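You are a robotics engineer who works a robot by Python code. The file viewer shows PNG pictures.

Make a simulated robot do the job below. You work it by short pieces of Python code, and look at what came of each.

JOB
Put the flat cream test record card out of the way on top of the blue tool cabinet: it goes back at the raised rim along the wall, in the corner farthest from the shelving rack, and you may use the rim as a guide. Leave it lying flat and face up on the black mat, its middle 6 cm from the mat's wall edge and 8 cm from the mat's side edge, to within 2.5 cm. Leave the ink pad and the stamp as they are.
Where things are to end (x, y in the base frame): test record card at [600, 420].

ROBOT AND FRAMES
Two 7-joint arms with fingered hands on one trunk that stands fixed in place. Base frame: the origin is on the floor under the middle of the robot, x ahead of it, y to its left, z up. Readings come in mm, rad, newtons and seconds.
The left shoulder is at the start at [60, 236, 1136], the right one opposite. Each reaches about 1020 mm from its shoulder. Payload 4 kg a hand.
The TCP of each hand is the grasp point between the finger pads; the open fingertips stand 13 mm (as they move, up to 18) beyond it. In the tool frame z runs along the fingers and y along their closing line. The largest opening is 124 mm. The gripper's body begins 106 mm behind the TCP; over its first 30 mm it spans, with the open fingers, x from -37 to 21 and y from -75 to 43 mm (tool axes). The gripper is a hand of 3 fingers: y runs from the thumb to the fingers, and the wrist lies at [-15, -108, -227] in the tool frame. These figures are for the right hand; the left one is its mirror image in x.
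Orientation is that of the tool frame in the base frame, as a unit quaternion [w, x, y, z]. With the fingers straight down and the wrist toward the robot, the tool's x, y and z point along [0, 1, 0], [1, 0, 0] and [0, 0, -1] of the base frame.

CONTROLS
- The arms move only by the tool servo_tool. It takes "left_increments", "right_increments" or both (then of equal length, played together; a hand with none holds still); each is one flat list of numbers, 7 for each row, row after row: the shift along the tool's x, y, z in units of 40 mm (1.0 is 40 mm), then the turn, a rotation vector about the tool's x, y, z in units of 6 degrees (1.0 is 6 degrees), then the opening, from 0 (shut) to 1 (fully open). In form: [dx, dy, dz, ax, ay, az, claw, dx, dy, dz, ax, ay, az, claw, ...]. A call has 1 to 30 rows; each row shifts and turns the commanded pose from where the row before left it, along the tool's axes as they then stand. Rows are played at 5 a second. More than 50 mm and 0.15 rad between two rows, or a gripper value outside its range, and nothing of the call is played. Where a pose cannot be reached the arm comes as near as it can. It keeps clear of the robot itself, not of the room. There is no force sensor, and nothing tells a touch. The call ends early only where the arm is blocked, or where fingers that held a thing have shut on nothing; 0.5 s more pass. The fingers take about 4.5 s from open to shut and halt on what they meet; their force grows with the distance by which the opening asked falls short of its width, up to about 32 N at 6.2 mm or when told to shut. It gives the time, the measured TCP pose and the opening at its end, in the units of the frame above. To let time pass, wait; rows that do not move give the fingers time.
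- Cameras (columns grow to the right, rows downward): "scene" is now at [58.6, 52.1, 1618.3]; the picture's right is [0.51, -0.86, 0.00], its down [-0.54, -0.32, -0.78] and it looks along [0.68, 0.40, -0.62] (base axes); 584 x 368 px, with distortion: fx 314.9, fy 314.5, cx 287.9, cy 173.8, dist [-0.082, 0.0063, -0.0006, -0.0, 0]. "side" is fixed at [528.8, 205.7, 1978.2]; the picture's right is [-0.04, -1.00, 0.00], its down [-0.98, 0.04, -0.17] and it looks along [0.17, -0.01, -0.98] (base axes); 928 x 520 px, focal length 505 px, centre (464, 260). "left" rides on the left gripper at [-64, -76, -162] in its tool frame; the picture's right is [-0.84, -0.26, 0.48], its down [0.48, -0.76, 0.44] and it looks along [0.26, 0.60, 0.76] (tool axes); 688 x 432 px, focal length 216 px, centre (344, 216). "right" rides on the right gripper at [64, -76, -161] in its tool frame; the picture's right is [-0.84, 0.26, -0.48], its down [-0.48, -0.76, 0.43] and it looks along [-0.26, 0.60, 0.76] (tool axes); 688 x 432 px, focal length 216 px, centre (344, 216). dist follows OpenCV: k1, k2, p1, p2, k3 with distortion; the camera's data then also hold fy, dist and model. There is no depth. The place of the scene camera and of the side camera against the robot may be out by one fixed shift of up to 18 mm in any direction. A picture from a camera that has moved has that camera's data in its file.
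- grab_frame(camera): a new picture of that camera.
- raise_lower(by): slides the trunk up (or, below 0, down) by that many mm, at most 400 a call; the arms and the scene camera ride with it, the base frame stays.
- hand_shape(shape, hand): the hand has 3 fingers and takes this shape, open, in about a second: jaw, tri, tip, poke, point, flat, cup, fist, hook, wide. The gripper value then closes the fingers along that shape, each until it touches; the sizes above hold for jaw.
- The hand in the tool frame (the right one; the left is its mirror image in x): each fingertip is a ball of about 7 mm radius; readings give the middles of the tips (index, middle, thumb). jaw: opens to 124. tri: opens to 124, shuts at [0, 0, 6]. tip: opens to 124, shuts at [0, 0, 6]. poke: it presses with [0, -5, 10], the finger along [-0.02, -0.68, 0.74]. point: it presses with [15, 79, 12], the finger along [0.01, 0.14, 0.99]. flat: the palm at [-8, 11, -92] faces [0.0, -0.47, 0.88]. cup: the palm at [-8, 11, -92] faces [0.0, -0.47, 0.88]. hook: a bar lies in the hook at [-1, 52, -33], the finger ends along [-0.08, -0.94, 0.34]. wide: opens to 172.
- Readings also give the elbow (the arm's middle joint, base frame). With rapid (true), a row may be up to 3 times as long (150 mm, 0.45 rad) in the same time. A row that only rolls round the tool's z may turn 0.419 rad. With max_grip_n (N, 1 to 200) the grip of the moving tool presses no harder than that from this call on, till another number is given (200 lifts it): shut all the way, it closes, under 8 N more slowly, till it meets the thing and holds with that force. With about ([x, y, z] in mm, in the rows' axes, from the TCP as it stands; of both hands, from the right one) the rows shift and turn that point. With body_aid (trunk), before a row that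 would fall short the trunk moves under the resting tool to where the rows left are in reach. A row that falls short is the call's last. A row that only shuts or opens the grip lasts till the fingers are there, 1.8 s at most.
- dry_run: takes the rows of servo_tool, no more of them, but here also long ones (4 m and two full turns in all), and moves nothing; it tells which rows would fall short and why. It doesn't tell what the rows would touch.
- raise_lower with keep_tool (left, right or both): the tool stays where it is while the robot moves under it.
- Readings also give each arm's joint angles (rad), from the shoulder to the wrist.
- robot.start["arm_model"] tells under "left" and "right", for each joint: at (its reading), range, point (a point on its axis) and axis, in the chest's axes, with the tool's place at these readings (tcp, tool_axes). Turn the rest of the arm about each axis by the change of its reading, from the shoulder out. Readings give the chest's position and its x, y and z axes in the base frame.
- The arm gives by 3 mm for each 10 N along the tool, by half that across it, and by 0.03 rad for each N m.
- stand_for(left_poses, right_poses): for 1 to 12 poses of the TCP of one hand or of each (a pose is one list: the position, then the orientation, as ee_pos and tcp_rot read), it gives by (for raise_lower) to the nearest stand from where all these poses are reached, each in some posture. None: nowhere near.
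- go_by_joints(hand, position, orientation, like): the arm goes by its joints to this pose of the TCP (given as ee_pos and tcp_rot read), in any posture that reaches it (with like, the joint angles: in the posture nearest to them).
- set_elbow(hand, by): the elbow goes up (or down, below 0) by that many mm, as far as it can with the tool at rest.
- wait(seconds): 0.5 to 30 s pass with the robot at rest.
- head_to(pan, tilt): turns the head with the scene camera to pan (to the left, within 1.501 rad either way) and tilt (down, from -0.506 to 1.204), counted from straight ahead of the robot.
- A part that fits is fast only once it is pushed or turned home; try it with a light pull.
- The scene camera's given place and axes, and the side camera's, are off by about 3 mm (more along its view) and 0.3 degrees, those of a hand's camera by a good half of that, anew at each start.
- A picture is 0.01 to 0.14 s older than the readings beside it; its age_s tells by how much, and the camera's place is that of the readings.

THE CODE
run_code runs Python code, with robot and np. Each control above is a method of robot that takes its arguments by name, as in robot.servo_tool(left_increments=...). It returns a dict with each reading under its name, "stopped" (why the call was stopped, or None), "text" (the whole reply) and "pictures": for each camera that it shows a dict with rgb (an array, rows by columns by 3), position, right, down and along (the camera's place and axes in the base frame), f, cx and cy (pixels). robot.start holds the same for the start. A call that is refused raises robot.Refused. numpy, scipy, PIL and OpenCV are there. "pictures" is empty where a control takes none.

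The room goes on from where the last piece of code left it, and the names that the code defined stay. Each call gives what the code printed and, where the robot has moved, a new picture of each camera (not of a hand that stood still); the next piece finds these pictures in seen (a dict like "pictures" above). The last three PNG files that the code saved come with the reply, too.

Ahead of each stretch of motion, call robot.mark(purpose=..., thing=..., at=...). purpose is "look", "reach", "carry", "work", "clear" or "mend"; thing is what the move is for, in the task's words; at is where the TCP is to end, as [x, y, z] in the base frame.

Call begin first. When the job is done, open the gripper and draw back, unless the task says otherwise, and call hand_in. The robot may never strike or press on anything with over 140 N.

Request:
begin()

```text
The code runs in /workdir/runs/start0.
t: 0.0
left_ee_pos: [413.7, 436.8, 1131.7]
left_tcp_rot: [-0.001, 0.707, 0.707, -0.001]
left_opening: 123.6
left_shape: jaw
left_fingertips: [[-8.8, 69.0, 4.5], [8.9, 69.0, 4.5], [0.5, -69.0, 1.5]]
left_joint angles: [0.394, -0.309, -0.063, 2.276, 0.009, 0.452, -0.586]
left_elbow: [-16.5, 339.7, 1512.7]
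right_ee_pos: [718.2, -42.9, 1184.4]
right_tcp_rot: [-0.001, 0.707, 0.707, -0.001]
right_opening: 123.8
right_shape: jaw
right_fingertips: [[8.2, 69.0, 4.5], [-8.9, 68.8, 5.1], [0.1, -68.8, 1.2]]
right_joint angles: [-0.564, 0.586, -0.183, 1.4, -0.639, 0.764, 0.698]
right_elbow: [276.2, -221.7, 1470.9]
trunk travel left (down, up): [-499.0, 91.0]
chest position: [2.5, 1.3, 1136.1]
chest axes: [[1.0, 0.0004, -0.0014], [-0.0004, 1.0, -0.0008], [0.0014, 0.0008, 1.0]]
head pan, tilt: [0.532, 0.668]
at 0 s; pictures: scene, right, left, side
```

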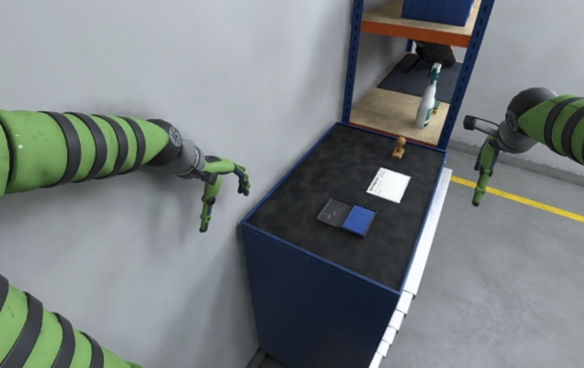

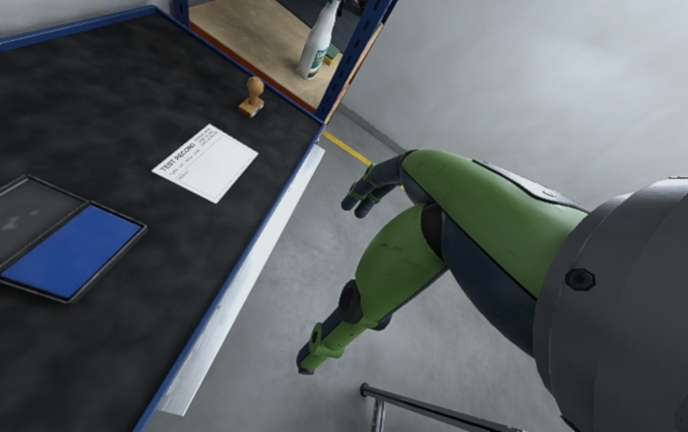

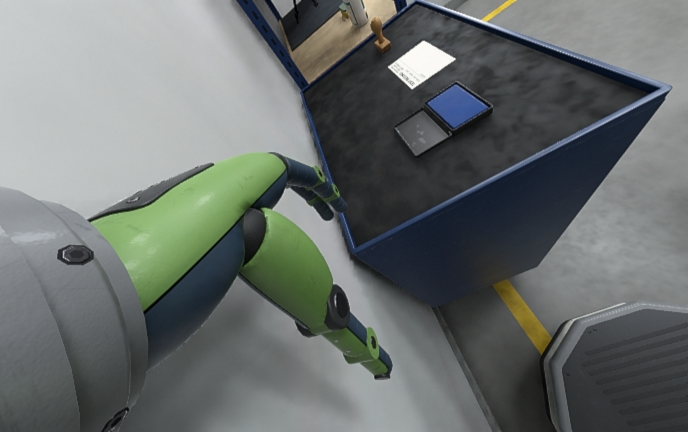

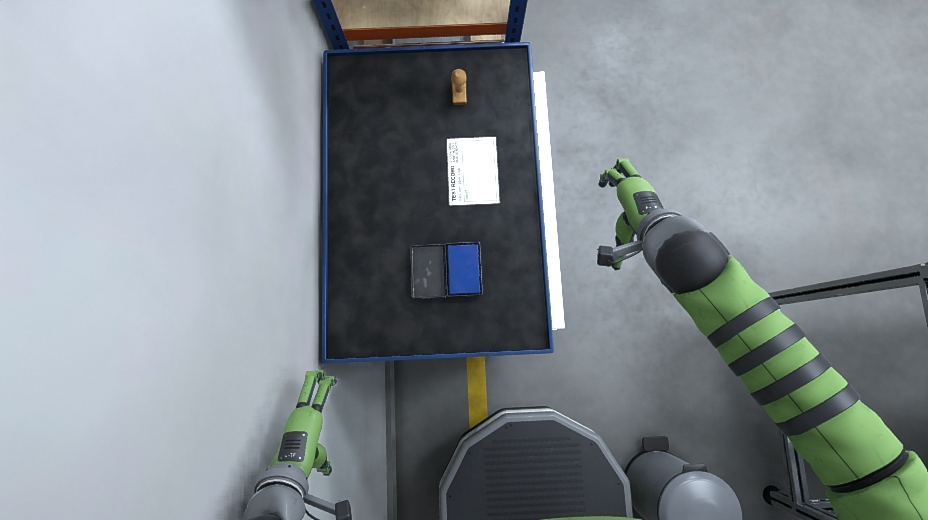

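```python
from PIL import Image
import cv2
s=robot.start
print(s.keys())
for k,p in s['pictures'].items():
    print(k,{a:b for a,b in p.items() if a!='rgb'})
print(s['arm_model'])
def crop(p,box,sc,name):
    im=Image.fromarray(p['rgb']).crop(box); im=im.resize((im.width*sc,im.height*sc),Image.BICUBIC); im.save(name)
P=s['pictures']
crop(P['side'],(300,20,590,380),4,'side.png')
crop(P['scene'],(220,100,480,320),5,'scene.png')
crop(P['right'],(0,0,344,432),3,'right.png')
```

```text
dict_keys(['stopped', 'text', 't', 'left_ee_pos', 'left_tcp_rot', 'left_opening', 'left_shape', 'left_fingertips', 'left_joint angles', 'left_elbow', 'right_ee_pos', 'right_tcp_rot', 'right_opening', 'right_shape', 'right_fingertips', 'right_joint angles', 'right_elbow', 'trunk travel left (down, up)', 'chest position', 'chest axes', 'head pan, tilt', 'pictures', 'arm_model'])
scene {'position': array([  58.6,   52.1, 1618.3]), 'right': array([ 0.5074, -0.8617,  0.    ]), 'down': array([-0.5352, -0.3151, -0.7838]), 'along': array([ 0.6754,  0.3977, -0.621 ]), 'f': 314.9, 'cx': 287.9, 'cy': 173.8, 'fy': 314.5, 'dist': array([-0.082 ,  0.0063, -0.0006, -0.    ,  0.    ]), 'model': 'radial', 'age_s': 0.076}
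right {'position': array([ 641.1,   22.7, 1346.5]), 'right': array([ 0.2585, -0.8368,  0.4827]), 'down': array([-0.7591, -0.485 , -0.4341]), 'along': array([ 0.5975, -0.2542, -0.7605]), 'f': 216.4, 'cx': 344.0, 'cy': 216.0, 'age_s': 0.076}
left {'position': array([ 339.1,  374.1, 1292.5]), 'right': array([-0.2573, -0.8374, -0.4823]), 'down': array([-0.7592,  0.4839, -0.4352]), 'along': array([ 0.5979,  0.2541, -0.7603]), 'f': 216.4, 'cx': 344.0, 'cy': 216.0, 'age_s': 0.089}
side {'position': array([ 528.8,  205.7, 1978.2]), 'right': array([-0.0447, -0.999 ,  0.    ]), 'down': array([-0.9836,  0.044 , -0.1749]), 'along': array([ 0.1748, -0.0078, -0.9846]), 'f': 505.1, 'cx': 464.0, 'cy': 260.0, 'age_s': 0.076}
{'left': {'at': [0.39462, -0.30875, -0.06318, 2.27521, 0.00925, 0.45204, -0.58678], 'range': [[-2.25147, 2.25147], [-1.46608, 2.05949], [-2.56563, 2.56563], [0.03491, 2.56563], [-2.86234, 2.86234], [-2.00713, 2.00713], [-3.00197, 3.00197]], 'point': [[58.6, 175.8, -161.1], [58.4, 234.7, 0.6], [24.8, 260.5, 112.1], [-20.1, 340.4, 377.7], [92.1, 388.5, 350.1], [302.4, 449.7, 224.4], [344.6, 449.8, 168.6]], 'axis': [[-0.0013, 0.3422, 0.9396], [-0.3841, 0.8674, -0.3164], [0.2818, -0.2162, -0.9348], [-0.4388, 0.8374, -0.326], [-0.8327, -0.2425, 0.4979], [-0.4419, 0.8328, -0.3334], [-0.6032, -0.0008, 0.7976]], 'slides': [False, False, False, False, False, False, False], 'tcp': [410.4, 434.8, -2.2], 'tool_axes': [[-0.0004, 1.0, 0.0007], [1.0, 0.0004, 0.0017], [0.0017, 0.0007, -1.0]]}, 'right': {'at': [-0.56357, 0.58678, -0.18309, 1.39906, -0.63949, 0.76428, 0.69796], 'range': [[-2.25147, 2.25147], [-1.46608, 2.05949], [-2.56563, 2.56563], [0.03491, 2.56563], [-2.86234, 2.86234], [-2.00713, 2.00713], [-3.00197, 3.00197]], 'point': [[58.6, -177.3, -161.4], [58.4, -236.5, 0.2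], [114.1, -237.5, 105.7], [275.1, -222.0, 335.5], [389.8, -172.4, 342.2], [606.6, -60.0, 277.6], [648.8, -59.9, 221.8]], 'axis': [[0.0013, 0.3436, -0.9391], [-0.5346, 0.7939, 0.2897], [0.4669, -0.0083, 0.8843], [-0.3974, 0.8913, 0.2182], [0.8582, 0.4452, -0.2556], [-0.5128, 0.7663, -0.387], [0.6032, 0.0008, -0.7976]], 'slides': [False, False, False, False, False, False, False], 'tcp': [714.5, -44.7, 51.1], 'tool_axes': [[-0.0002, 1.0, 0.0008], [1.0, 0.0002, 0.0017], [0.0017, 0.0008, -1.0]]}}
at 0 s; pictures: side.png, scene.png, right.png
```

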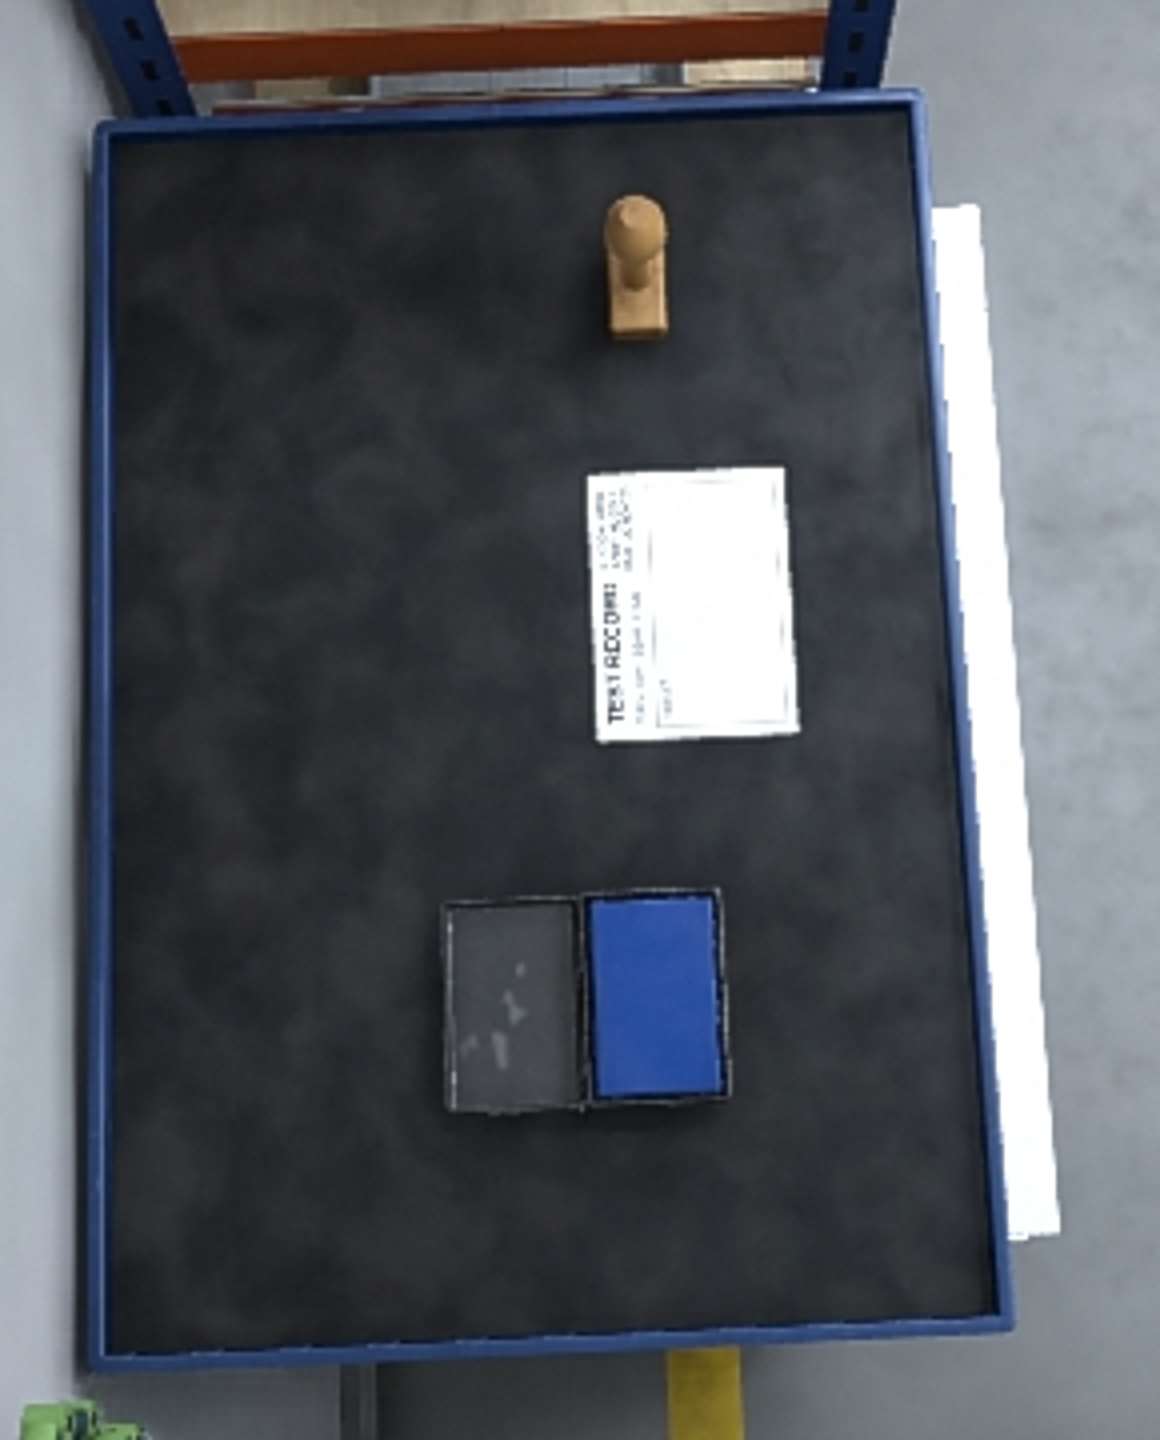

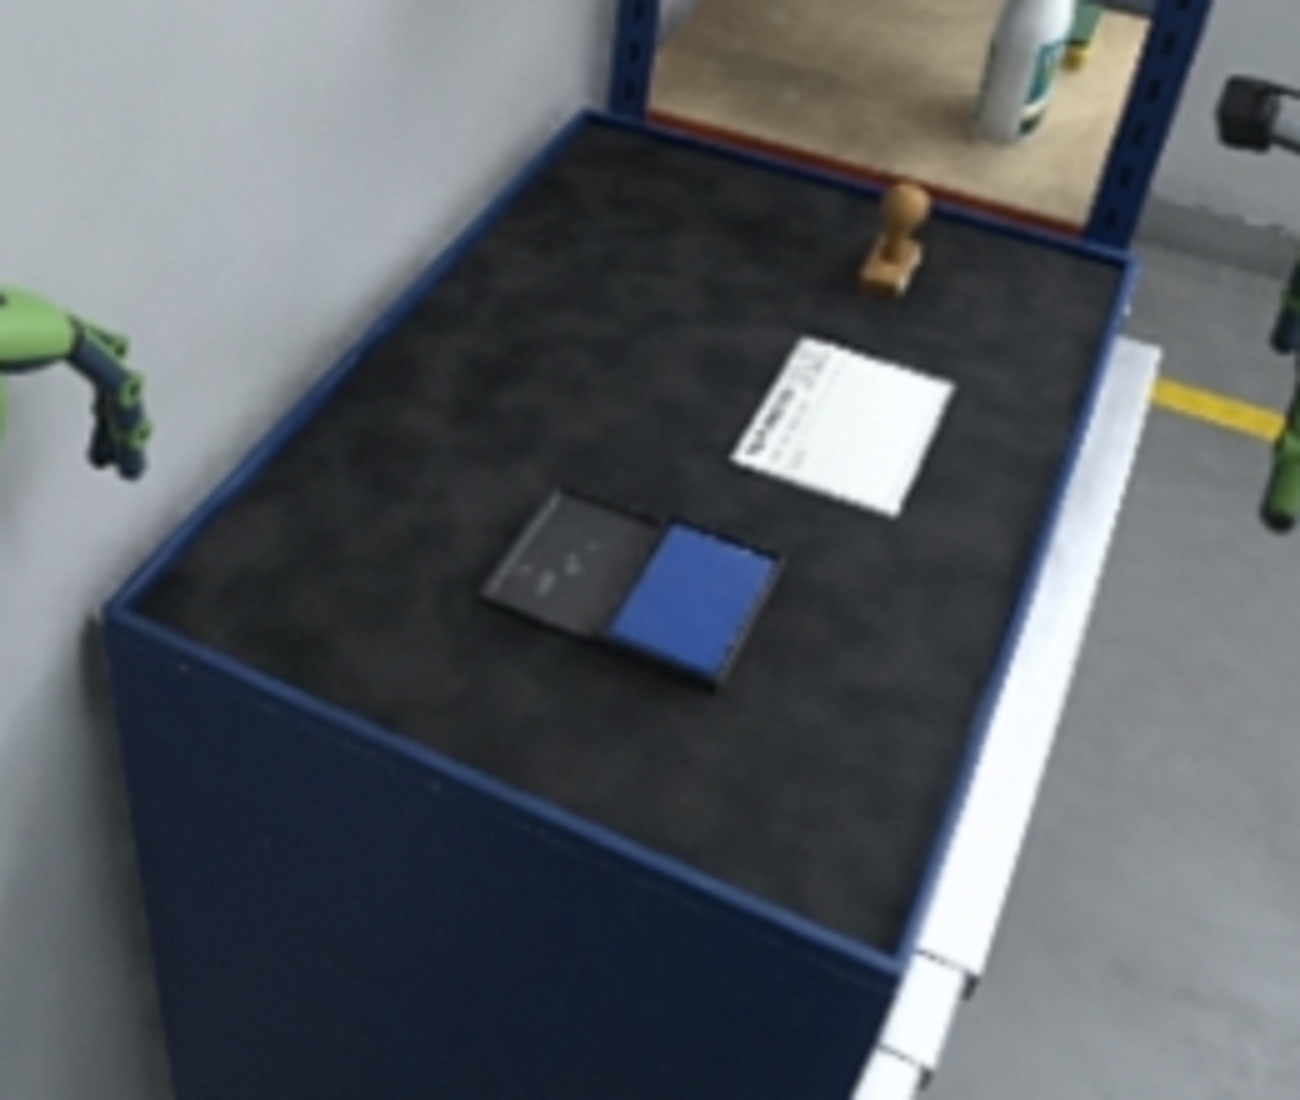

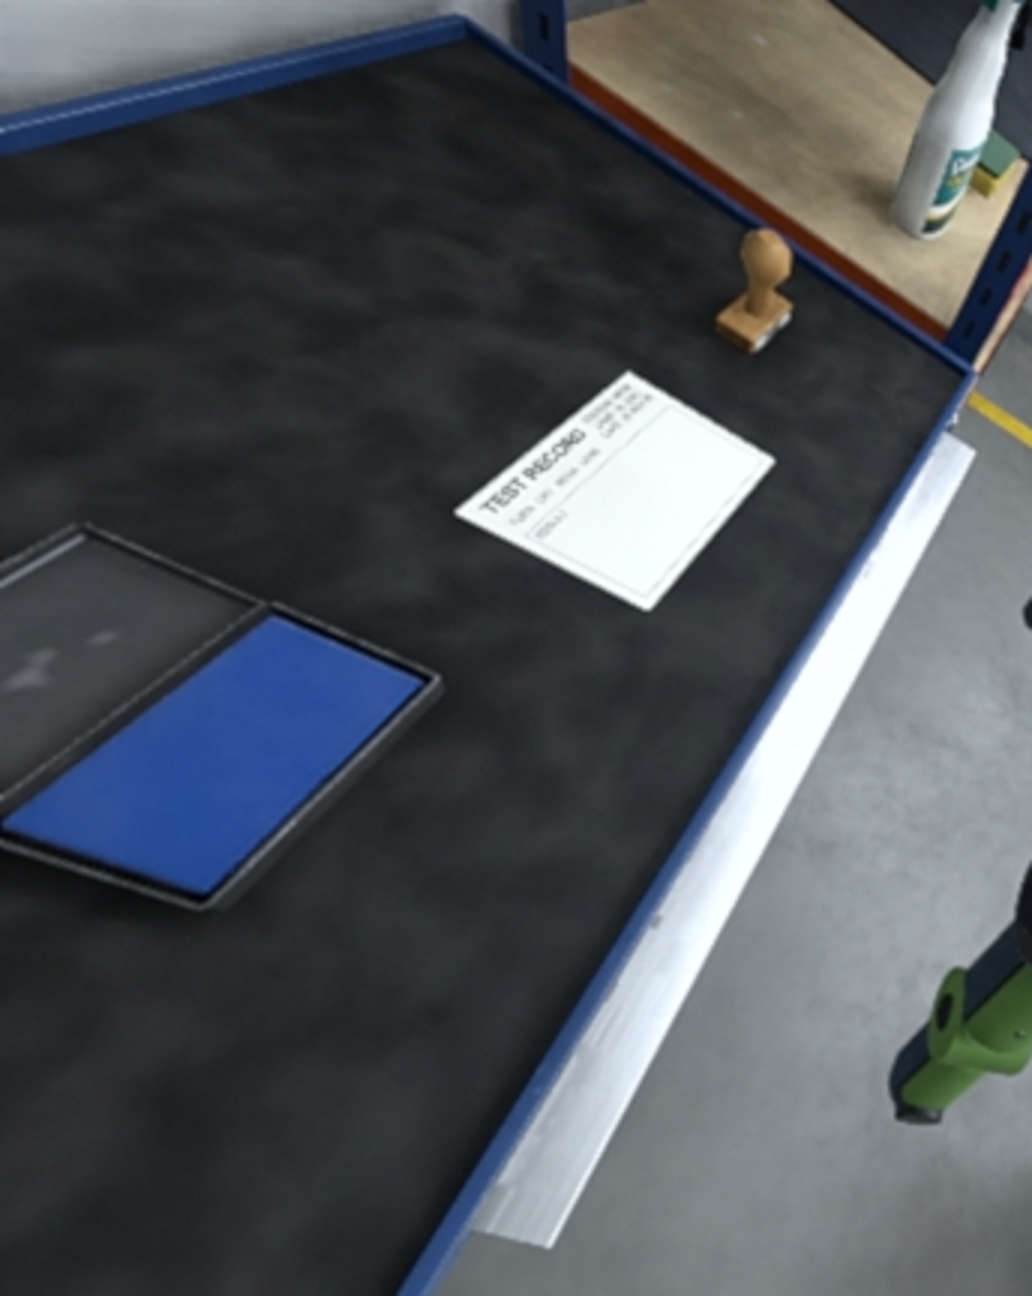

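```python
from scipy.spatial.transform import Rotation as Rot
from scipy.optimize import least_squares
from scipy import ndimage as ndi
np.set_printoptions(precision=2,suppress=True,linewidth=160)
def ray(p,uv):
    u,v=uv
    if 'dist' in p:
        K=np.array([[p['f'],0,p['cx']],[0,p['fy'],p['cy']],[0,0,1]])
        x,y=cv2.undistortPoints(np.array([[[u,v]]],float),K,np.array(p['dist']))[0,0]
    else:
        x=(u-p['cx'])/p['f'];y=(v-p['cy'])/p['f']
    d=p['right']*x+p['down']*y+p['along']
    return np.array(p['position'],float),d/np.linalg.norm(d)
def proj(p,X):
    d=np.array(X,float)-p['position']; z=d@p['along']; x=d@p['right']/z; y=d@p['down']/z
    if 'dist' in p:
        k1,k2,p1,p2,k3=p['dist']; r2=x*x+y*y; g=1+k1*r2+k2*r2*r2+k3*r2**3
        x,y=x*g+2*p1*x*y+p2*(r2+2*x*x), y*g+p1*(r2+2*y*y)+2*p2*x*y
        return np.array([p['f']*x+p['cx'],p['fy']*y+p['cy']]).T
    return np.array([p['f']*x+p['cx'],p['f']*y+p['cy']]).T
def onz(p,uv,z):
    o,d=ray(p,uv); return o+d*(z-o[2])/d[2]
def tri(rs):
    A=np.zeros((3,3));b=np.zeros(3)
    for o,d in rs:
        M=np.eye(3)-np.outer(d,d);A+=M;b+=M@o
    X=np.linalg.solve(A,b)
    return X,[np.linalg.norm(np.cross(X-o,d)) for o,d in rs]
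def edgefit(g,a,b,w=3,n=30,t0=.1,t1=.9):
    a=np.array(a,float);b=np.array(b,float);t=(b-a)/np.linalg.norm(b-a);nn=np.array([-t[1],t[0]])
    pts=[]
    ss=np.linspace(-w,w,61)
    for k in np.linspace(t0,t1,n):
        c=a+(b-a)*k; q=c+ss[:,None]*nn
        v=ndi.map_coordinates(g,[q[:,1],q[:,0]],order=1)
        lo,hi=v.min(),v.max();m=(lo+hi)/2
        idx=np.where((v[:-1]-m)*(v[1:]-m)<=0)[0]
        if len(idx)==0: continue
        i=idx[np.argmax(np.abs(np.diff(v))[idx])]
        sx=ss[i]+(m-v[i])/(v[i+1]-v[i]+1e-9)*(ss[1]-ss[0]); pts.append(c+sx*nn)
    pts=np.array(pts); l=cv2.fitLine(pts.astype(np.float32),cv2.DIST_HUBER,0,.01,.01).ravel()
    return l[2:].astype(float),l[:2].astype(float)
def quad(p,cs,w=3):
    g=p['rgb'].astype(float).mean(2)
    L=[edgefit(g,cs[i],cs[(i+1)%4],w) for i in range(4)]
    out=[]
    for i in range(4):
        (a,u),(b,v)=L[i-1],L[i]
        t=np.linalg.solve(np.array([u,-v]).T,b-a); out.append(a+u*t[0])
    return np.array(out)
# order: near-wall, far-wall, far-front, near-front
init={'side':[(449,205),(446.5,138),(496,136.5),(500,203)],
'scene':[(366,191.5),(380.5,167),(411,176.5),(399,203)],
'right':[(151,170.5),(209.5,123.5),(258,153),(216,203)],
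'left':[(412,88),(388,66),(423,40),(456,57)]}
Q={k:quad(P[k],init[k]) for k in init}
for k in Q: print(k,Q[k].tolist())
for off in (0,0.5):
  for cams in (['left','right'],['scene','side'],['side','right'],['side','left']):
    print(off,cams)
    C=[]
    for i in range(4):
        X,e=tri([ray(P[k],Q[k][i]+off) for k in cams]);print(X,np.array(e));C.append(X)
    C=np.array(C);print(' size',np.linalg.norm(C-np.roll(C,-1,0),axis=1),C.mean(0))
crop(P['left'],(280,0,688,300),3,'left.png')
```

```text
side [[448.97625089104235, 204.99553351378498], [446.10871536402055, 138.21064365511504], [495.3769970425015, 136.07454286613878], [499.3006056208599, 202.96290641971873]]
scene [[365.49105772026326, 191.43718941012298], [380.1524245863978, 166.72524162557332], [410.2621217866972, 176.47194361624045], [398.82355956190554, 202.86163071943088]]
right [[150.55110565820792, 170.39996660550798], [209.0198178532312, 123.15327342924023], [258.4269681368402, 152.8555283403005], [215.7877215573176, 203.4925515175392]]
left [[411.5790137101612, 89.09765575416262], [387.0544765165862, 66.54039716224727], [423.21249281340863, 39.69331326671639], [455.904960639473, 58.486787431468095]]
0 ['left', 'right']
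[822.93 228.68 964.17] [1.22 1.22]
[971.82 229.01 965.24] [1.05 1.05]
[971.67 123.   965.08] [0.86 0.86]
[822.81 122.73 964.17] [1.21 1.21]
 size [148.9  106.01 148.86 105.95] [897.31 175.86 964.66]
0 ['scene', 'side']
[830.75 221.44 951.27] [2.56 2.56]
[979.05 220.97 954.19] [3.29 3.29]
[979.67 114.55 952.96] [3.39 3.39]
[830.21 114.34 952.57] [3.63 3.63]
 size [148.32 106.43 149.46 107.11] [904.92 167.83 952.75]
0 ['side', 'right']
[821.42 224.15 973.87] [2.02 2.02]
[968.26 224.96 972.89] [1.93 1.93]
[969.66 120.91 970.49] [1.99 1.99]
[821.57 120.58 972.96] [1.95 1.95]
 size [146.85 104.09 148.11 103.58] [895.23 172.65 972.55]
0 ['side', 'left']
[828.3  224.9  958.88] [1.21 1.21]
[975.44 225.71 961.83] [1.79 1.79]
[975.36 119.67 962.03] [1.12 1.12]
[827.41 118.81 959.8 ] [0.33 0.33]
 size [147.17 106.04 147.97 106.09] [901.62 172.27 960.63]
0.5 ['left', 'right']
[822.98 228.17 962.61] [1.58 1.58]
[972.52 228.34 963.33] [1.5 1.5]
[972.6  121.9  963.01] [1.2 1.2]
[823.   121.87 962.47] [1.45 1.45]
 size [149.54 106.43 149.6  106.29] [897.78 175.07 962.86]
0.5 ['scene', 'side']
[829.98 219.93 950.5 ] [3.1 3.1]
[978.53 219.39 953.02] [3.88 3.88]
[979.06 112.96 951.91] [3.89 3.89]
[829.36 112.86 951.94] [4.07 4.07]
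 size [148.56 106.44 149.7  107.08] [904.23 166.28 951.84]
0.5 ['side', 'right']
[820.57 223.06 974.13] [1.68 1.68]
[967.33 223.75 973.04] [1.59 1.59]
[968.63 119.68 970.75] [1.64 1.64]
[820.65 119.49 973.34] [1.62 1.62]
 size [146.77 104.11 148.   103.57] [894.29 171.49 972.82]
0.5 ['side', 'left']
[827.7  224.1  957.32] [1.4 1.4]
[975.12 224.84 959.96] [1.92 1.92]
[975.02 118.64 960.25] [1.27 1.27]
[826.83 117.89 958.32] [0.55 0.55]
 size [147.44 106.19 148.21 106.22] [901.17 171.37 958.96]
at 0 s; pictures: left.png
```

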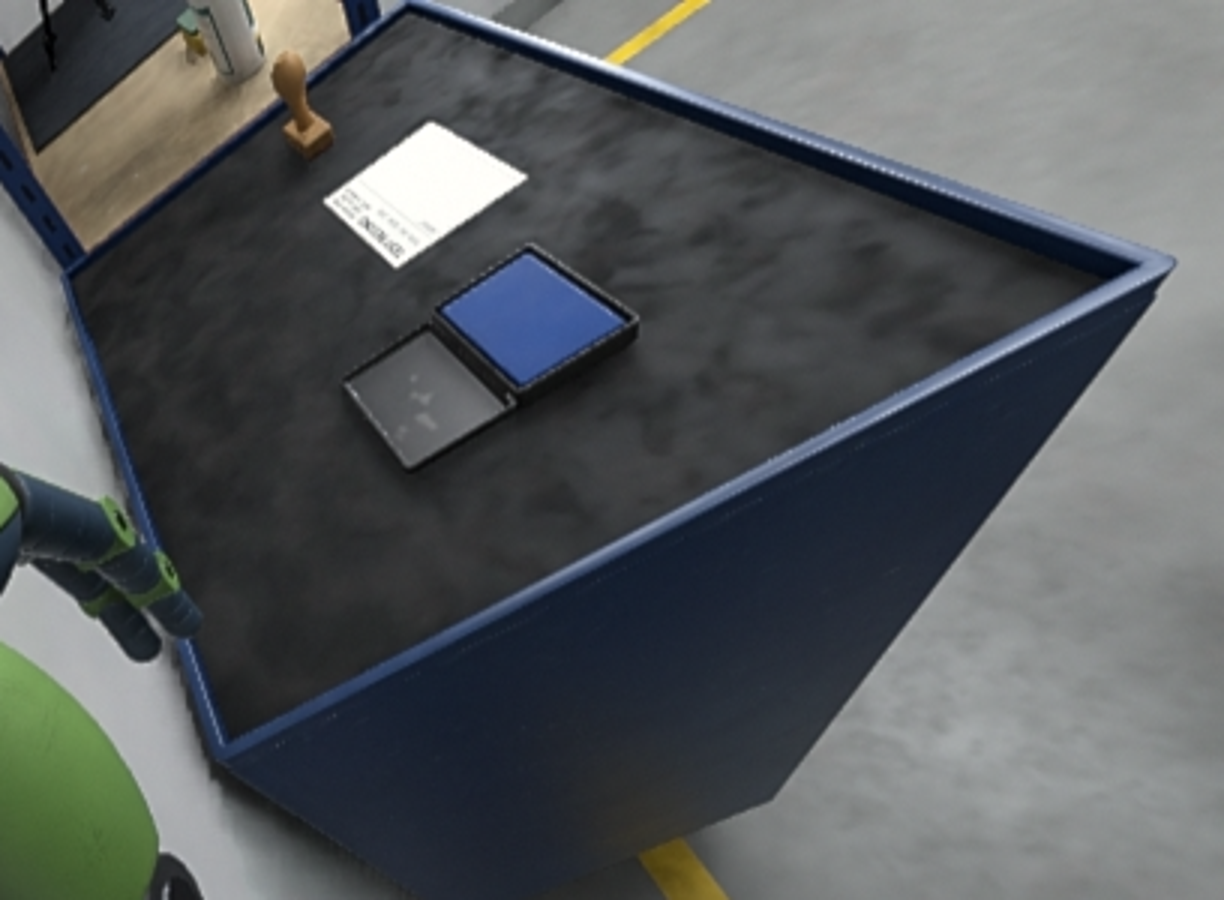

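```python
# rim outer top corners, ink pad corners: from enlarged crops
def sd(x,y): return np.array([300+(x+.5)/4-.5,20+(y+.5)/4-.5])
def sc(x,y): return np.array([220+(x+.5)/5-.5,100+(y+.5)/5-.5])
def rt(x,y): return np.array([(x+.5)/3-.5,(y+.5)/3-.5])
def lf(x,y): return np.array([280+(x+.5)/3-.5,(y+.5)/3-.5])
obs={
'rimNW':{'side':sd(96,1365),'scene':sc(113,608),'left':lf(224,754)},
'rimNF':{'side':sd(1007,1323),'scene':sc(903,968),'left':lf(1157,263)},
'rimFW':{'side':sd(102,129),'scene':sc(586,113),'left':lf(68,275),'right':rt(463,20)},
'rimFF':{'side':sd(918,94),'scene':sc(1133,258),'left':lf(410,4),'right':rt(972,374)},
'blueFW':{'side':sd(590,898),'scene':sc(672,523),'left':lf(439,311),'right':rt(272,616)},
'blueFF':{'side':sd(713,896),'scene':sc(778,561),'left':lf(528,251),'right':rt(423,682)},
'blueNF':{'side':sd(722,1092),'scene':sc(713,677),'left':lf(624,321),'right':rt(207,893)},
'blueNW':{'side':sd(598,1097),'scene':sc(609,634),'left':lf(521,386),'right':rt(1,826)},
'lidFW':{'side':sd(442,903),'scene':sc(559,489),'left':lf(342,384),'right':rt(81,522)},
'lidNW':{'side':sd(447,1110),'scene':sc(481,596),'left':lf(408,469)},
'stampknob':{'side':sd(636,228),'scene':sc(905,207),'left':lf(289,70),'right':rt(766,256)},
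}
for i in range(4): obs['c%d'%i]={k:Q[k][i] for k in Q}
names=list(obs); cams=['side','scene','left','right']
def adj(p,dt,dr):
    R=Rot.from_rotvec(dr).as_matrix(); q=dict(p); q['position']=p['position']+dt
    for a in('right','down','along'): q[a]=R@p[a]
    return q
X0=np.array([tri([ray(P[k],uv) for k,uv in obs[n].items()])[0] for n in names])
def unpack(x):
    sh=x[:3]; c=x[3:27].reshape(4,6); X=x[27:].reshape(-1,3)
    return sh,c,X,{k:adj(P[k],c[i,:3]+(sh if i<2 else 0),np.radians(c[i,3:])) for i,k in enumerate(cams)}
def res(x):
    sh,c,X,PP=unpack(x); r=[sh/10,c[:2,:3].ravel()/2.5,c[:2,3:].ravel()/.2,c[2:,:3].ravel()/1.3,c[2:,3:].ravel()/.12]
    for n,Xi in zip(names,X):
        for k,uv in obs[n].items(): r.append((proj(PP[k],Xi)-uv-.5*(k!='scene'))/(.3 if n[0]=='c' else .7))
    return np.concatenate(r)
sol=least_squares(res,np.r_[np.zeros(27),X0.ravel()])
sh,c,X,PP=unpack(sol.x); print(sol.cost,sh,c)
cov=np.linalg.inv(sol.jac.T@sol.jac); sg=np.sqrt(np.diag(cov))[27:].reshape(-1,3)
for n,Xi,si in zip(names,X,sg): print(n,Xi,si)
# wall foot
for uv in [(396,380),(397,500)]: print('floor line',onz(PP['side'],uv,0))
for uv in [(386,380),(387,500)]: print('skirt top',onz(PP['side'],uv,80),onz(PP['side'],uv,100))
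crop(P['side'],(220,340,500,520),4,'side2.png')

def R_of(q): return Rot.from_quat([q[1],q[2],q[3],q[0]])
def q_of(R):
    x,y,z,w=R.as_quat(); return [w,x,y,z]
def rows(p0,R0,wps):
    out=[];p=np.array(p0,float);R=R0
    for p1,R1,g in wps:
        d=R.inv().apply(np.array(p1)-p)/40; a=np.degrees((R.inv()*R1).as_rotvec())/6
        out+=list(map(float,d))+list(map(float,a))+[float(g)]; p=np.array(p1,float);R=R1
    return out
Rdown=Rot.from_matrix(np.array([[0,1,0],[1,0,0],[0,0,-1]]).T)
for yaw in (0,15):
    Ry=Rot.from_euler('z',yaw,degrees=True)*Rdown
    w=[((890,176,1030),Ry,.6),((890,176,978),Ry,.6),((860,340,978),Ry,.6),((830,400,978),Ry,.6),((770,415,978),Ry,.6),((595,415,978),Ry,.6)]
    r=robot.dry_run(left_increments=rows(s['left_ee_pos'],R_of(s['left_tcp_rot']),w)); print(r)
```

```text
17.54948575038448 [-3.23  7.62  5.35] [[ 0.04 -0.81 -0.34 -0.14  0.01  0.04]
 [-0.24  1.29  0.68  0.17 -0.02 -0.01]
 [ 0.04  0.16  0.86  0.03 -0.08  0.02]
 [ 0.02 -0.29 -0.95 -0.1   0.03  0.01]]
rimNW [514.95 485.34 969.28] [1.87 2.11 3.7 ]
rimNF [515.75  36.03 970.37] [1.38 1.77 2.36]
rimFW [1179.74  483.89  971.48] [4.24 2.54 3.01]
rimFF [1184.44   36.67  967.84] [4.54 1.87 3.3 ]
blueFW [735.74 234.43 975.12] [1.67 1.37 2.23]
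blueFF [734.87 171.83 976.96] [1.66 1.31 2.26]
blueNF [636.61 172.39 974.98] [1.35 1.26 2.07]
blueNW [636.15 233.73 974.51] [1.37 1.3  2.06]
lidFW [739.68 311.08 967.73] [1.71 1.53 2.26]
lidNW [633.16 310.29 967.27] [1.99 1.5  2.97]
stampknob [1075.25  195.34 1027.84] [3.51 1.54 2.55]
c0 [823.27 227.69 962.81] [1.87 1.26 2.11]
c1 [971.73 227.69 964.08] [2.6  1.34 2.33]
c2 [971.91 121.66 963.75] [2.65 1.32 2.42]
c3 [823.12 121.5  963.1 ] [1.88 1.25 2.19]
floor line [422.83 472.52   0.  ]
floor line [ -7.3  477.68   0.  ]
skirt top [428.6  498.69  80.  ] [429.62 495.68 100.  ]
skirt top [ 15.78 502.22  80.  ] [ 21.13 499.18 100.  ]
{'stopped': None, 'text': 'every row is in reach\nleft fingertips at the last pose, as now bent (base frame): [[663.0, 406.0, 974.0], [663.0, 423.0, 974.0], [525.0, 414.0, 977.0]]', 'every row is in reach': '', 'left fingertips at the last pose, as now bent (base frame)': [[663.0, 406.0, 974.0], [663.0, 423.0, 974.0], [525.0, 414.0, 977.0]], 'pictures': {}}
{'stopped': None, 'text': 'every row is in reach\nleft fingertips at the last pose, as now bent (base frame): [[663.0, 424.0, 974.0], [659.0, 441.0, 974.0], [528.0, 396.0, 977.0]]', 'every row is in reach': '', 'left fingertips at the last pose, as now bent (base frame)': [[663.0, 424.0, 974.0], [659.0, 441.0, 974.0], [528.0, 396.0, 977.0]], 'pictures': {}}
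at 0 s; pictures: scene, side, side2.png
```

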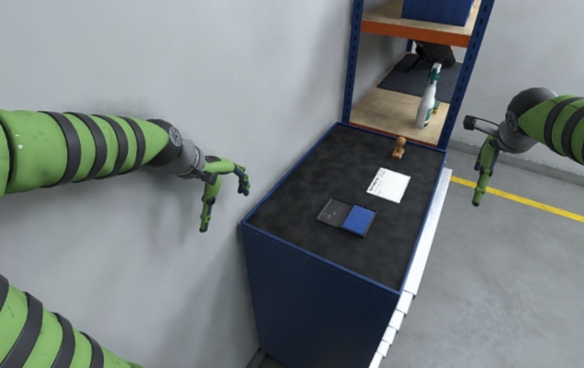

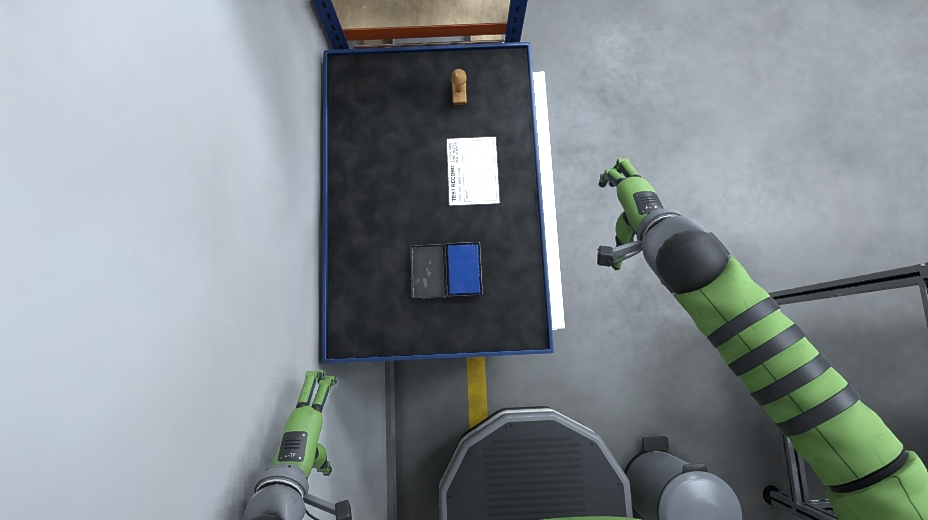

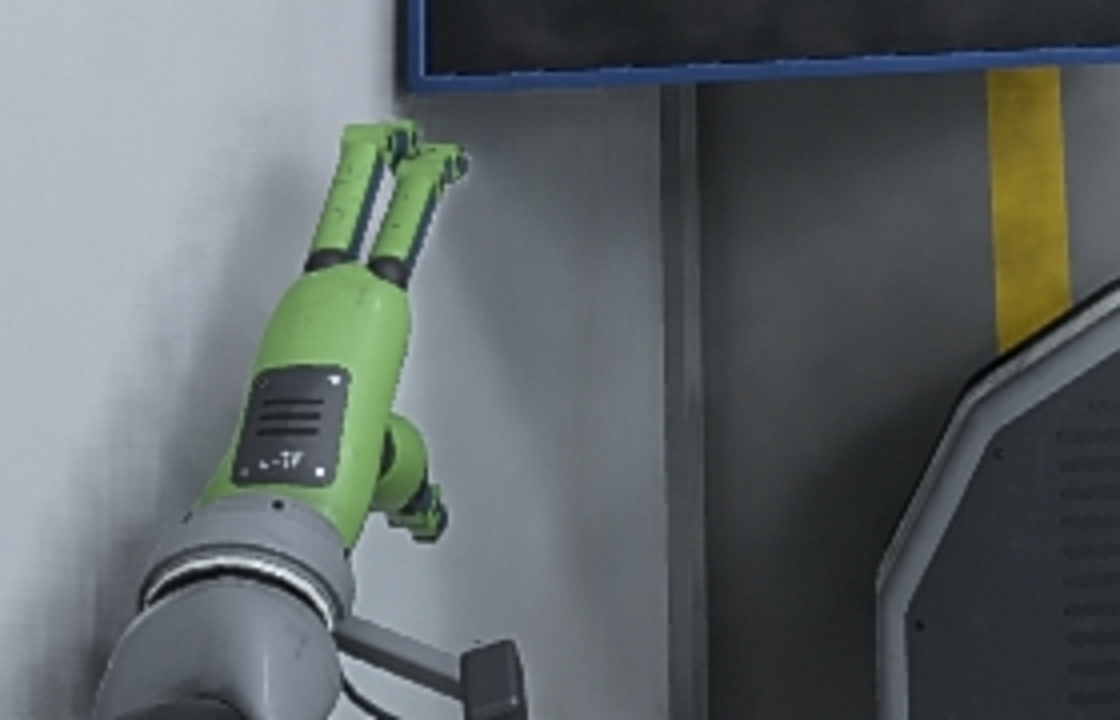

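```python
from scipy.spatial.transform import Slerp
Ry=Rot.from_euler('z',10,degrees=True)*Rdown
p0=np.array(s['left_ee_pos']);R0=R_of(s['left_tcp_rot'])
p3=np.array([895,169,1008.]);p1=p0+np.array([150,-110,-10]);p2=p3+np.array([-70,35,70])
N=20; sl=Slerp([0,1],Rot.concatenate([R0,Ry])); w=[]
G=0.5
for i in range(1,N+1):
    t=i/N;u=t*t*(3-2*t)
    p=(1-u)**3*p0+3*u*(1-u)**2*p1+3*u*u*(1-u)*p2+u**3*p3
    w.append((p,sl(u),1-(1-G)*min(1,i/15)))
rw=rows(p0,R0,w); print(np.linalg.norm(np.array(rw).reshape(-1,7)[:,:3],axis=1)*40)
print(robot.dry_run(left_increments=rw)['text'])
robot.mark(purpose='reach',thing='test record card',at=p3.tolist())
r=robot.servo_tool(left_increments=rw); print(r['text'])
```

```text
[ 4.07 11.81 19.11 26.04 32.5  38.27 43.04 46.51 48.42 48.61 47.07 43.93 39.47 34.08 28.22 22.31 16.7  11.56  6.85  2.31]
every row is in reach
left fingertips at the last pose, as now bent (base frame): [[964.0, 172.0, 1005.0], [961.0, 189.0, 1005.0], [826.0, 156.0, 1008.0]]
t: 5.2
left_ee_pos: [893.7, 168.3, 1009.6]
left_tcp_rot: [-0.001, 0.641, 0.767, -0.001]
left_opening: 60.8
left_shape: jaw
left_fingertips: [[-7.7, 36.9, 4.5], [9.3, 38.4, 5.3], [-0.3, -37.7, 5.5]]
left_joint angles: [0.009, 1.093, 0.386, 0.84, -1.133, 0.855, 0.75]
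left_elbow: [430.5, 275.1, 1281.1]
right_ee_pos: [716.2, -43.3, 1184.0]
right_tcp_rot: [0.0, 0.707, 0.707, -0.002]
right_opening: 123.8
right_shape: jaw
right_fingertips: [[8.2, 69.0, 4.5], [-8.9, 68.8, 5.1], [0.1, -68.8, 1.2]]
right_joint angles: [-0.567, 0.583, -0.185, 1.405, -0.642, 0.764, 0.7]
right_elbow: [275.1, -222.3, 1472.2]
left joints allow a turn about the tool's z of: [0.873, -0.698]
trunk travel left (down, up): [-499.0, 91.0]
chest position: [3.5, -0.5, 1136.3]
chest axes: [[1.0, 0.0, -0.0029], [0.0, 1.0, -0.0003], [0.0029, 0.0003, 1.0]]
head pan, tilt: [0.532, 0.668]
at 5 s; pictures: scene, left, side
```

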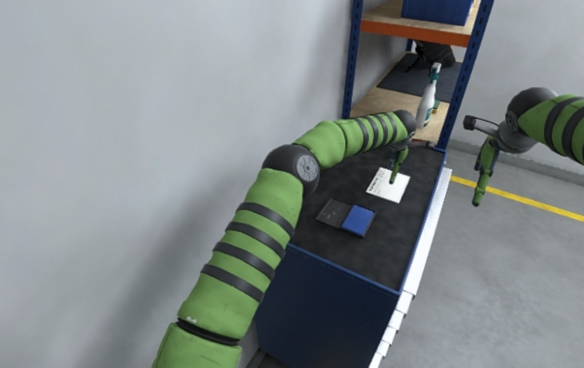

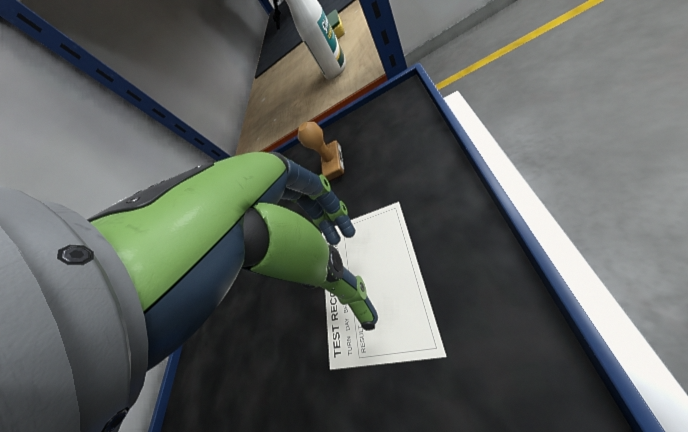

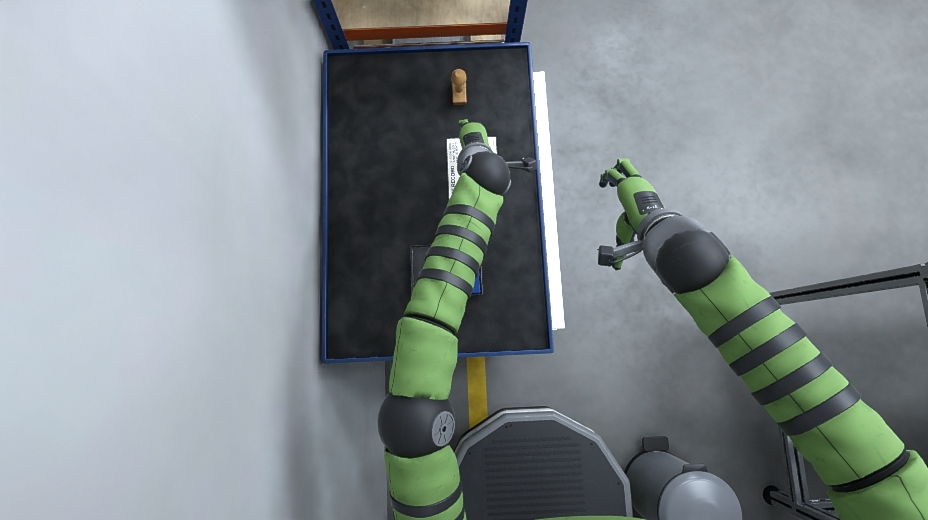

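```python
L1=seen['left']; print({a:b for a,b in L1.items() if a!='rgb'})
R1=robot.grab_frame(camera='right')['pictures']['right']
g=L1['rgb'].astype(float).mean(2)
E={'near':edgefit(g,(330,369),(446,357)),'front':edgefit(g,(446,357),(399,202)),'far':edgefit(g,(399,202),(356,218)),'wall':edgefit(g,(326,295),(330,369))}
def inter(A,B):
    (a,u),(b,v)=A,B;t=np.linalg.solve(np.array([u,-v]).T,b-a);return a+u*t[0]
q1=np.array([inter(E['near'],E['wall']),inter(E['far'],E['wall']),inter(E['far'],E['front']),inter(E['near'],E['front'])]);print(q1)
for z in (958,960,962,964,966):
    C=np.array([onz(L1,u+.5,z) for u in q1]);print(z,np.linalg.norm(C-np.roll(C,-1,0),axis=1),C.mean(0))
for k in ('left','right'):
    for i in (0,2,3): print(k,tri([ray(L1,q1[i]+.5),ray(P[k],Q[k][i]+.5)]))
def tips(r,h='left'):
    return np.array(r[h+'_ee_pos'])+R_of(r[h+'_tcp_rot']).apply(np.array(r[h+'_fingertips']))
print(tips(r))
def over(p,box,scl,name,pts=(),rad=7):
    im=np.array(Image.fromarray(p['rgb']).crop(box).resize(((box[2]-box[0])*scl,(box[3]-box[1])*scl),Image.BICUBIC))
    for X_ in pts:
        uv=(proj(p,X_)-box[:2])*scl; rr=rad*p['f']/((X_-p['position'])@p['along'])*scl
        cv2.circle(im,(int(uv[0]),int(uv[1])),int(rr),(255,0,0),1)
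    Image.fromarray(im).save(name)
over(L1,(280,160,480,390),5,'l.png',tips(r))
over(R1,(100,20,320,240),5,'r.png',tips(r))
```

```text
{'position': array([ 832.4,   92.7, 1170.7]), 'right': array([-0.11, -0.87, -0.48]), 'down': array([-0.83,  0.34, -0.43]), 'along': array([ 0.54,  0.36, -0.76]), 'f': 216.4, 'cx': 344.0, 'cy': 216.0, 'age_s': 0.091}
[[329.26 369.34]
 [321.14 230.77]
 [398.54 201.05]
 [446.35 356.53]]
958 [150.68 106.94 150.59 107.  ] [898.9  174.16 958.  ]
960 [149.27 105.94 149.18 105.99] [898.28 173.4  960.  ]
962 [147.85 104.93 147.76 104.99] [897.65 172.63 962.  ]
964 [146.43 103.92 146.35 103.98] [897.03 171.86 964.  ]
966 [145.02 102.92 144.93 102.98] [896.4 171.1 966. ]
left (array([823.75, 226.52, 960.33]), [np.float64(0.26281891017253756), np.float64(0.26281891017264125)])
left (array([972.23, 120.58, 961.71]), [np.float64(0.5678901420635469), np.float64(0.567890142063484)])
left (array([823.7 , 120.27, 960.74]), [np.float64(0.11612361632945964), np.float64(0.11612361632955859)])
right (array([823.95, 227.79, 961.67]), [np.float64(2.0419345367579487), np.float64(2.0419345367580886)])
right (array([959.01, 117.95, 980.47]), [np.float64(0.3508497194128658), np.float64(0.35084971941287235)])
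right (array([823.59, 121.16, 964.32]), [np.float64(1.2917001474220575), np.float64(1.2917001474220535)])
[[ 931.37  167.27 1004.99]
 [ 929.82  184.27 1004.19]
 [ 856.64  161.31 1004.21]]
at 5 s; pictures: l.png, r.png
```

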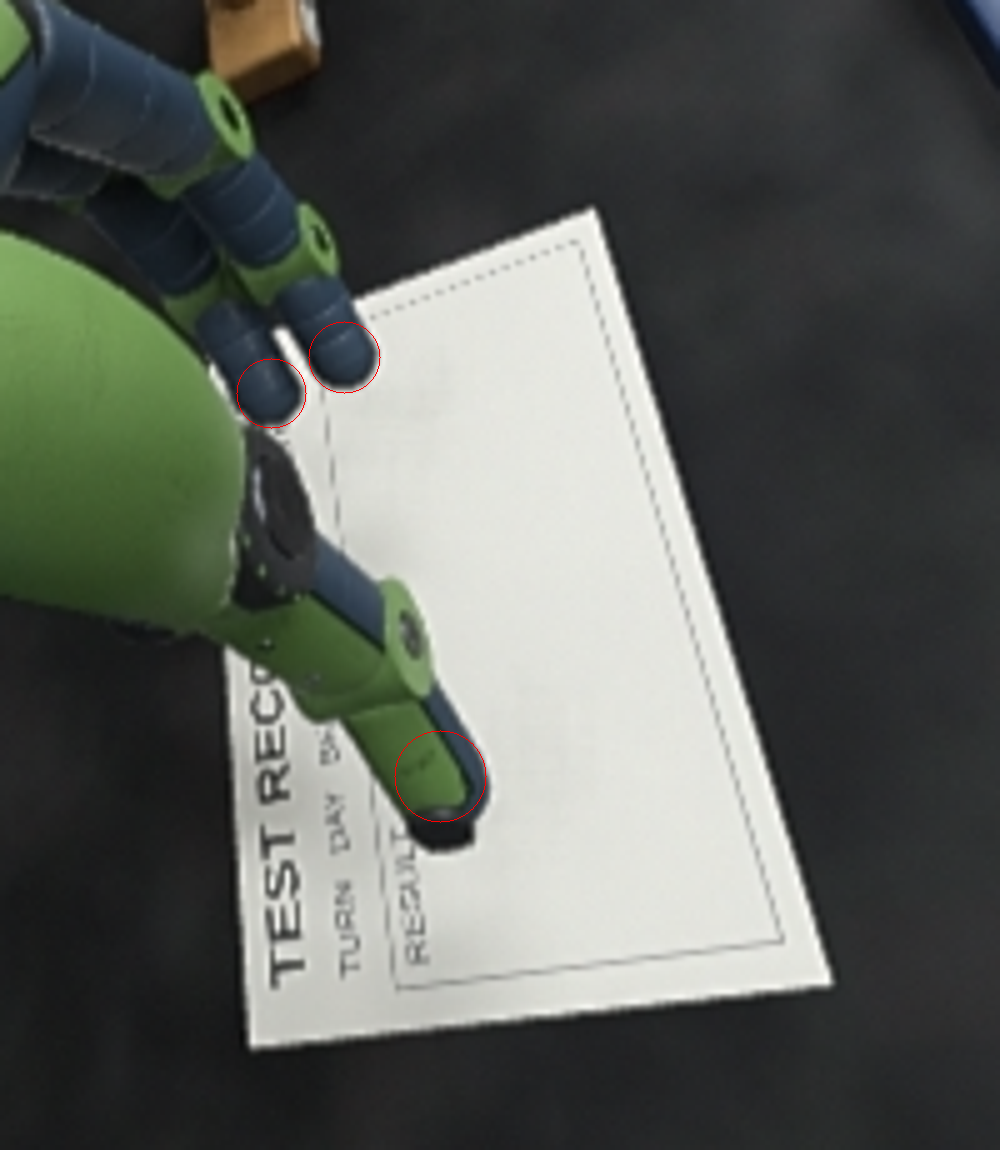

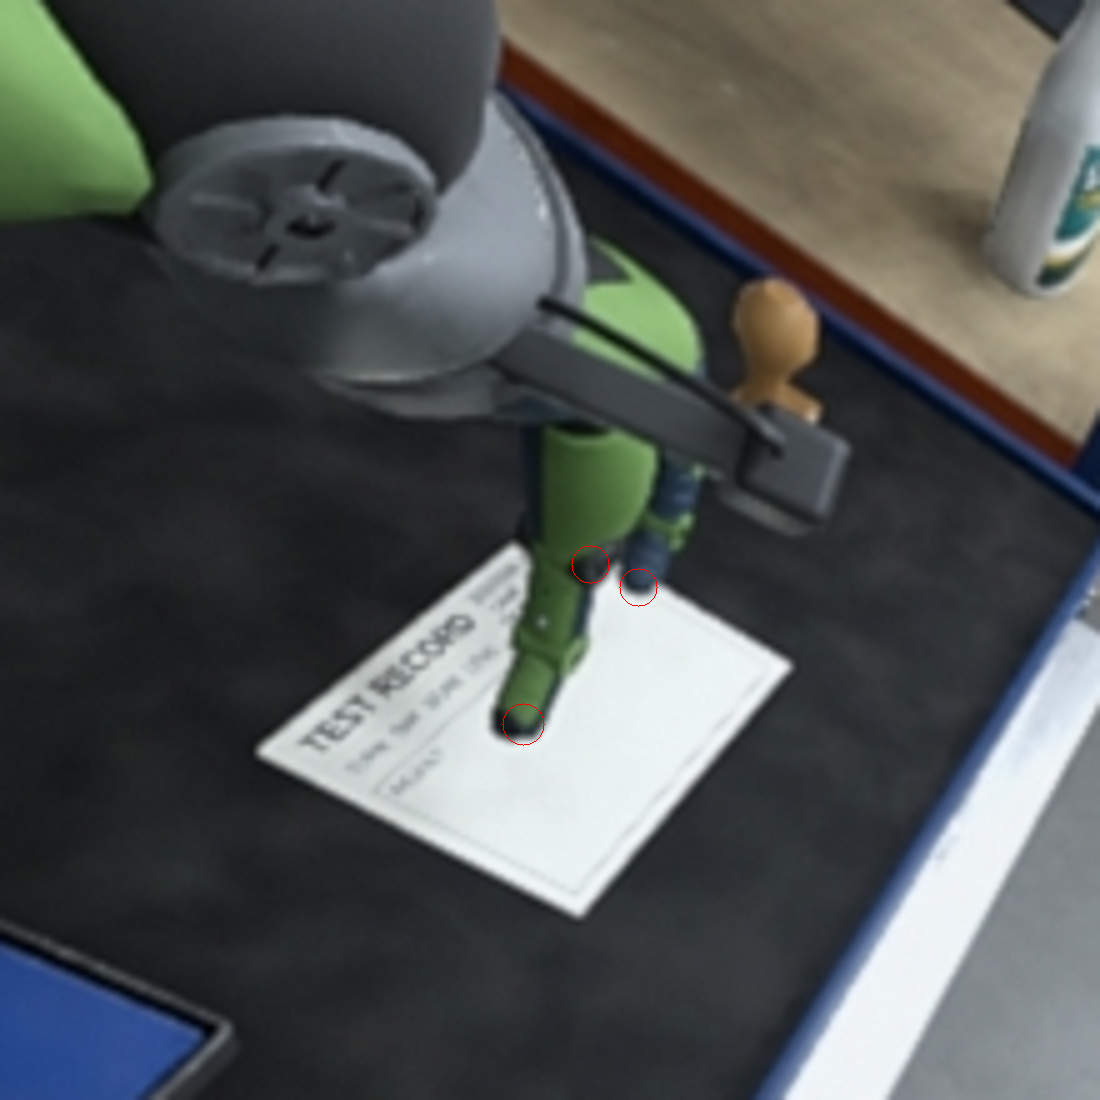

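```python
Rt=R_of(r['left_tcp_rot']);pt=np.array(r['left_ee_pos'])
def tool_on_x(p,uv,x):
    o,d=ray(p,uv);o=Rt.inv().apply(o-pt);d=Rt.inv().apply(d);return o+d*(x-o[0])/d[0]
for n,uv,x in [('nail end',(445,851),0),('nail root',(438,812),0),('thumb ip',(412,632),-9),('index dip',(320,237),-17),('index pip',(232,112),-21),('index tip',(344,355),-7.7)]:
    print(n,tool_on_x(L1,(280+uv[0]/5,160+uv[1]/5),x))
def cr(p,box,scl): return Image.fromarray(p['rgb']).crop(box).resize(((box[2]-box[0])*scl,(box[3]-box[1])*scl),Image.LANCZOS)
W=Image.new('RGB',(1500,1000))
W.paste(cr(P['right'],(330,160,392,222),8),(0,0))
W.paste(cr(P['right'],(280,320,342,382),8),(500,0))
W.paste(cr(P['side'],(585,145,647,207),8),(1000,0))
W.paste(cr(P['scene'],(195,150,257,212),8),(0,500))
W.paste(cr(seen['scene'],(370,135,432,197),8),(500,500))
W.paste(cr(L1,(305,185,367,247),8),(1000,500))
W.save('w.png')
```

```text
nail end [  0.   -48.31  -0.87]
nail root [  0.   -42.96   0.99]
thumb ip [ -9.   -21.49 -10.58]
index dip [-17.    50.32 -13.97]
index pip [-21.    52.89 -48.46]
index tip [-7.7  37.76  4.85]
at 5 s; pictures: w.png
```

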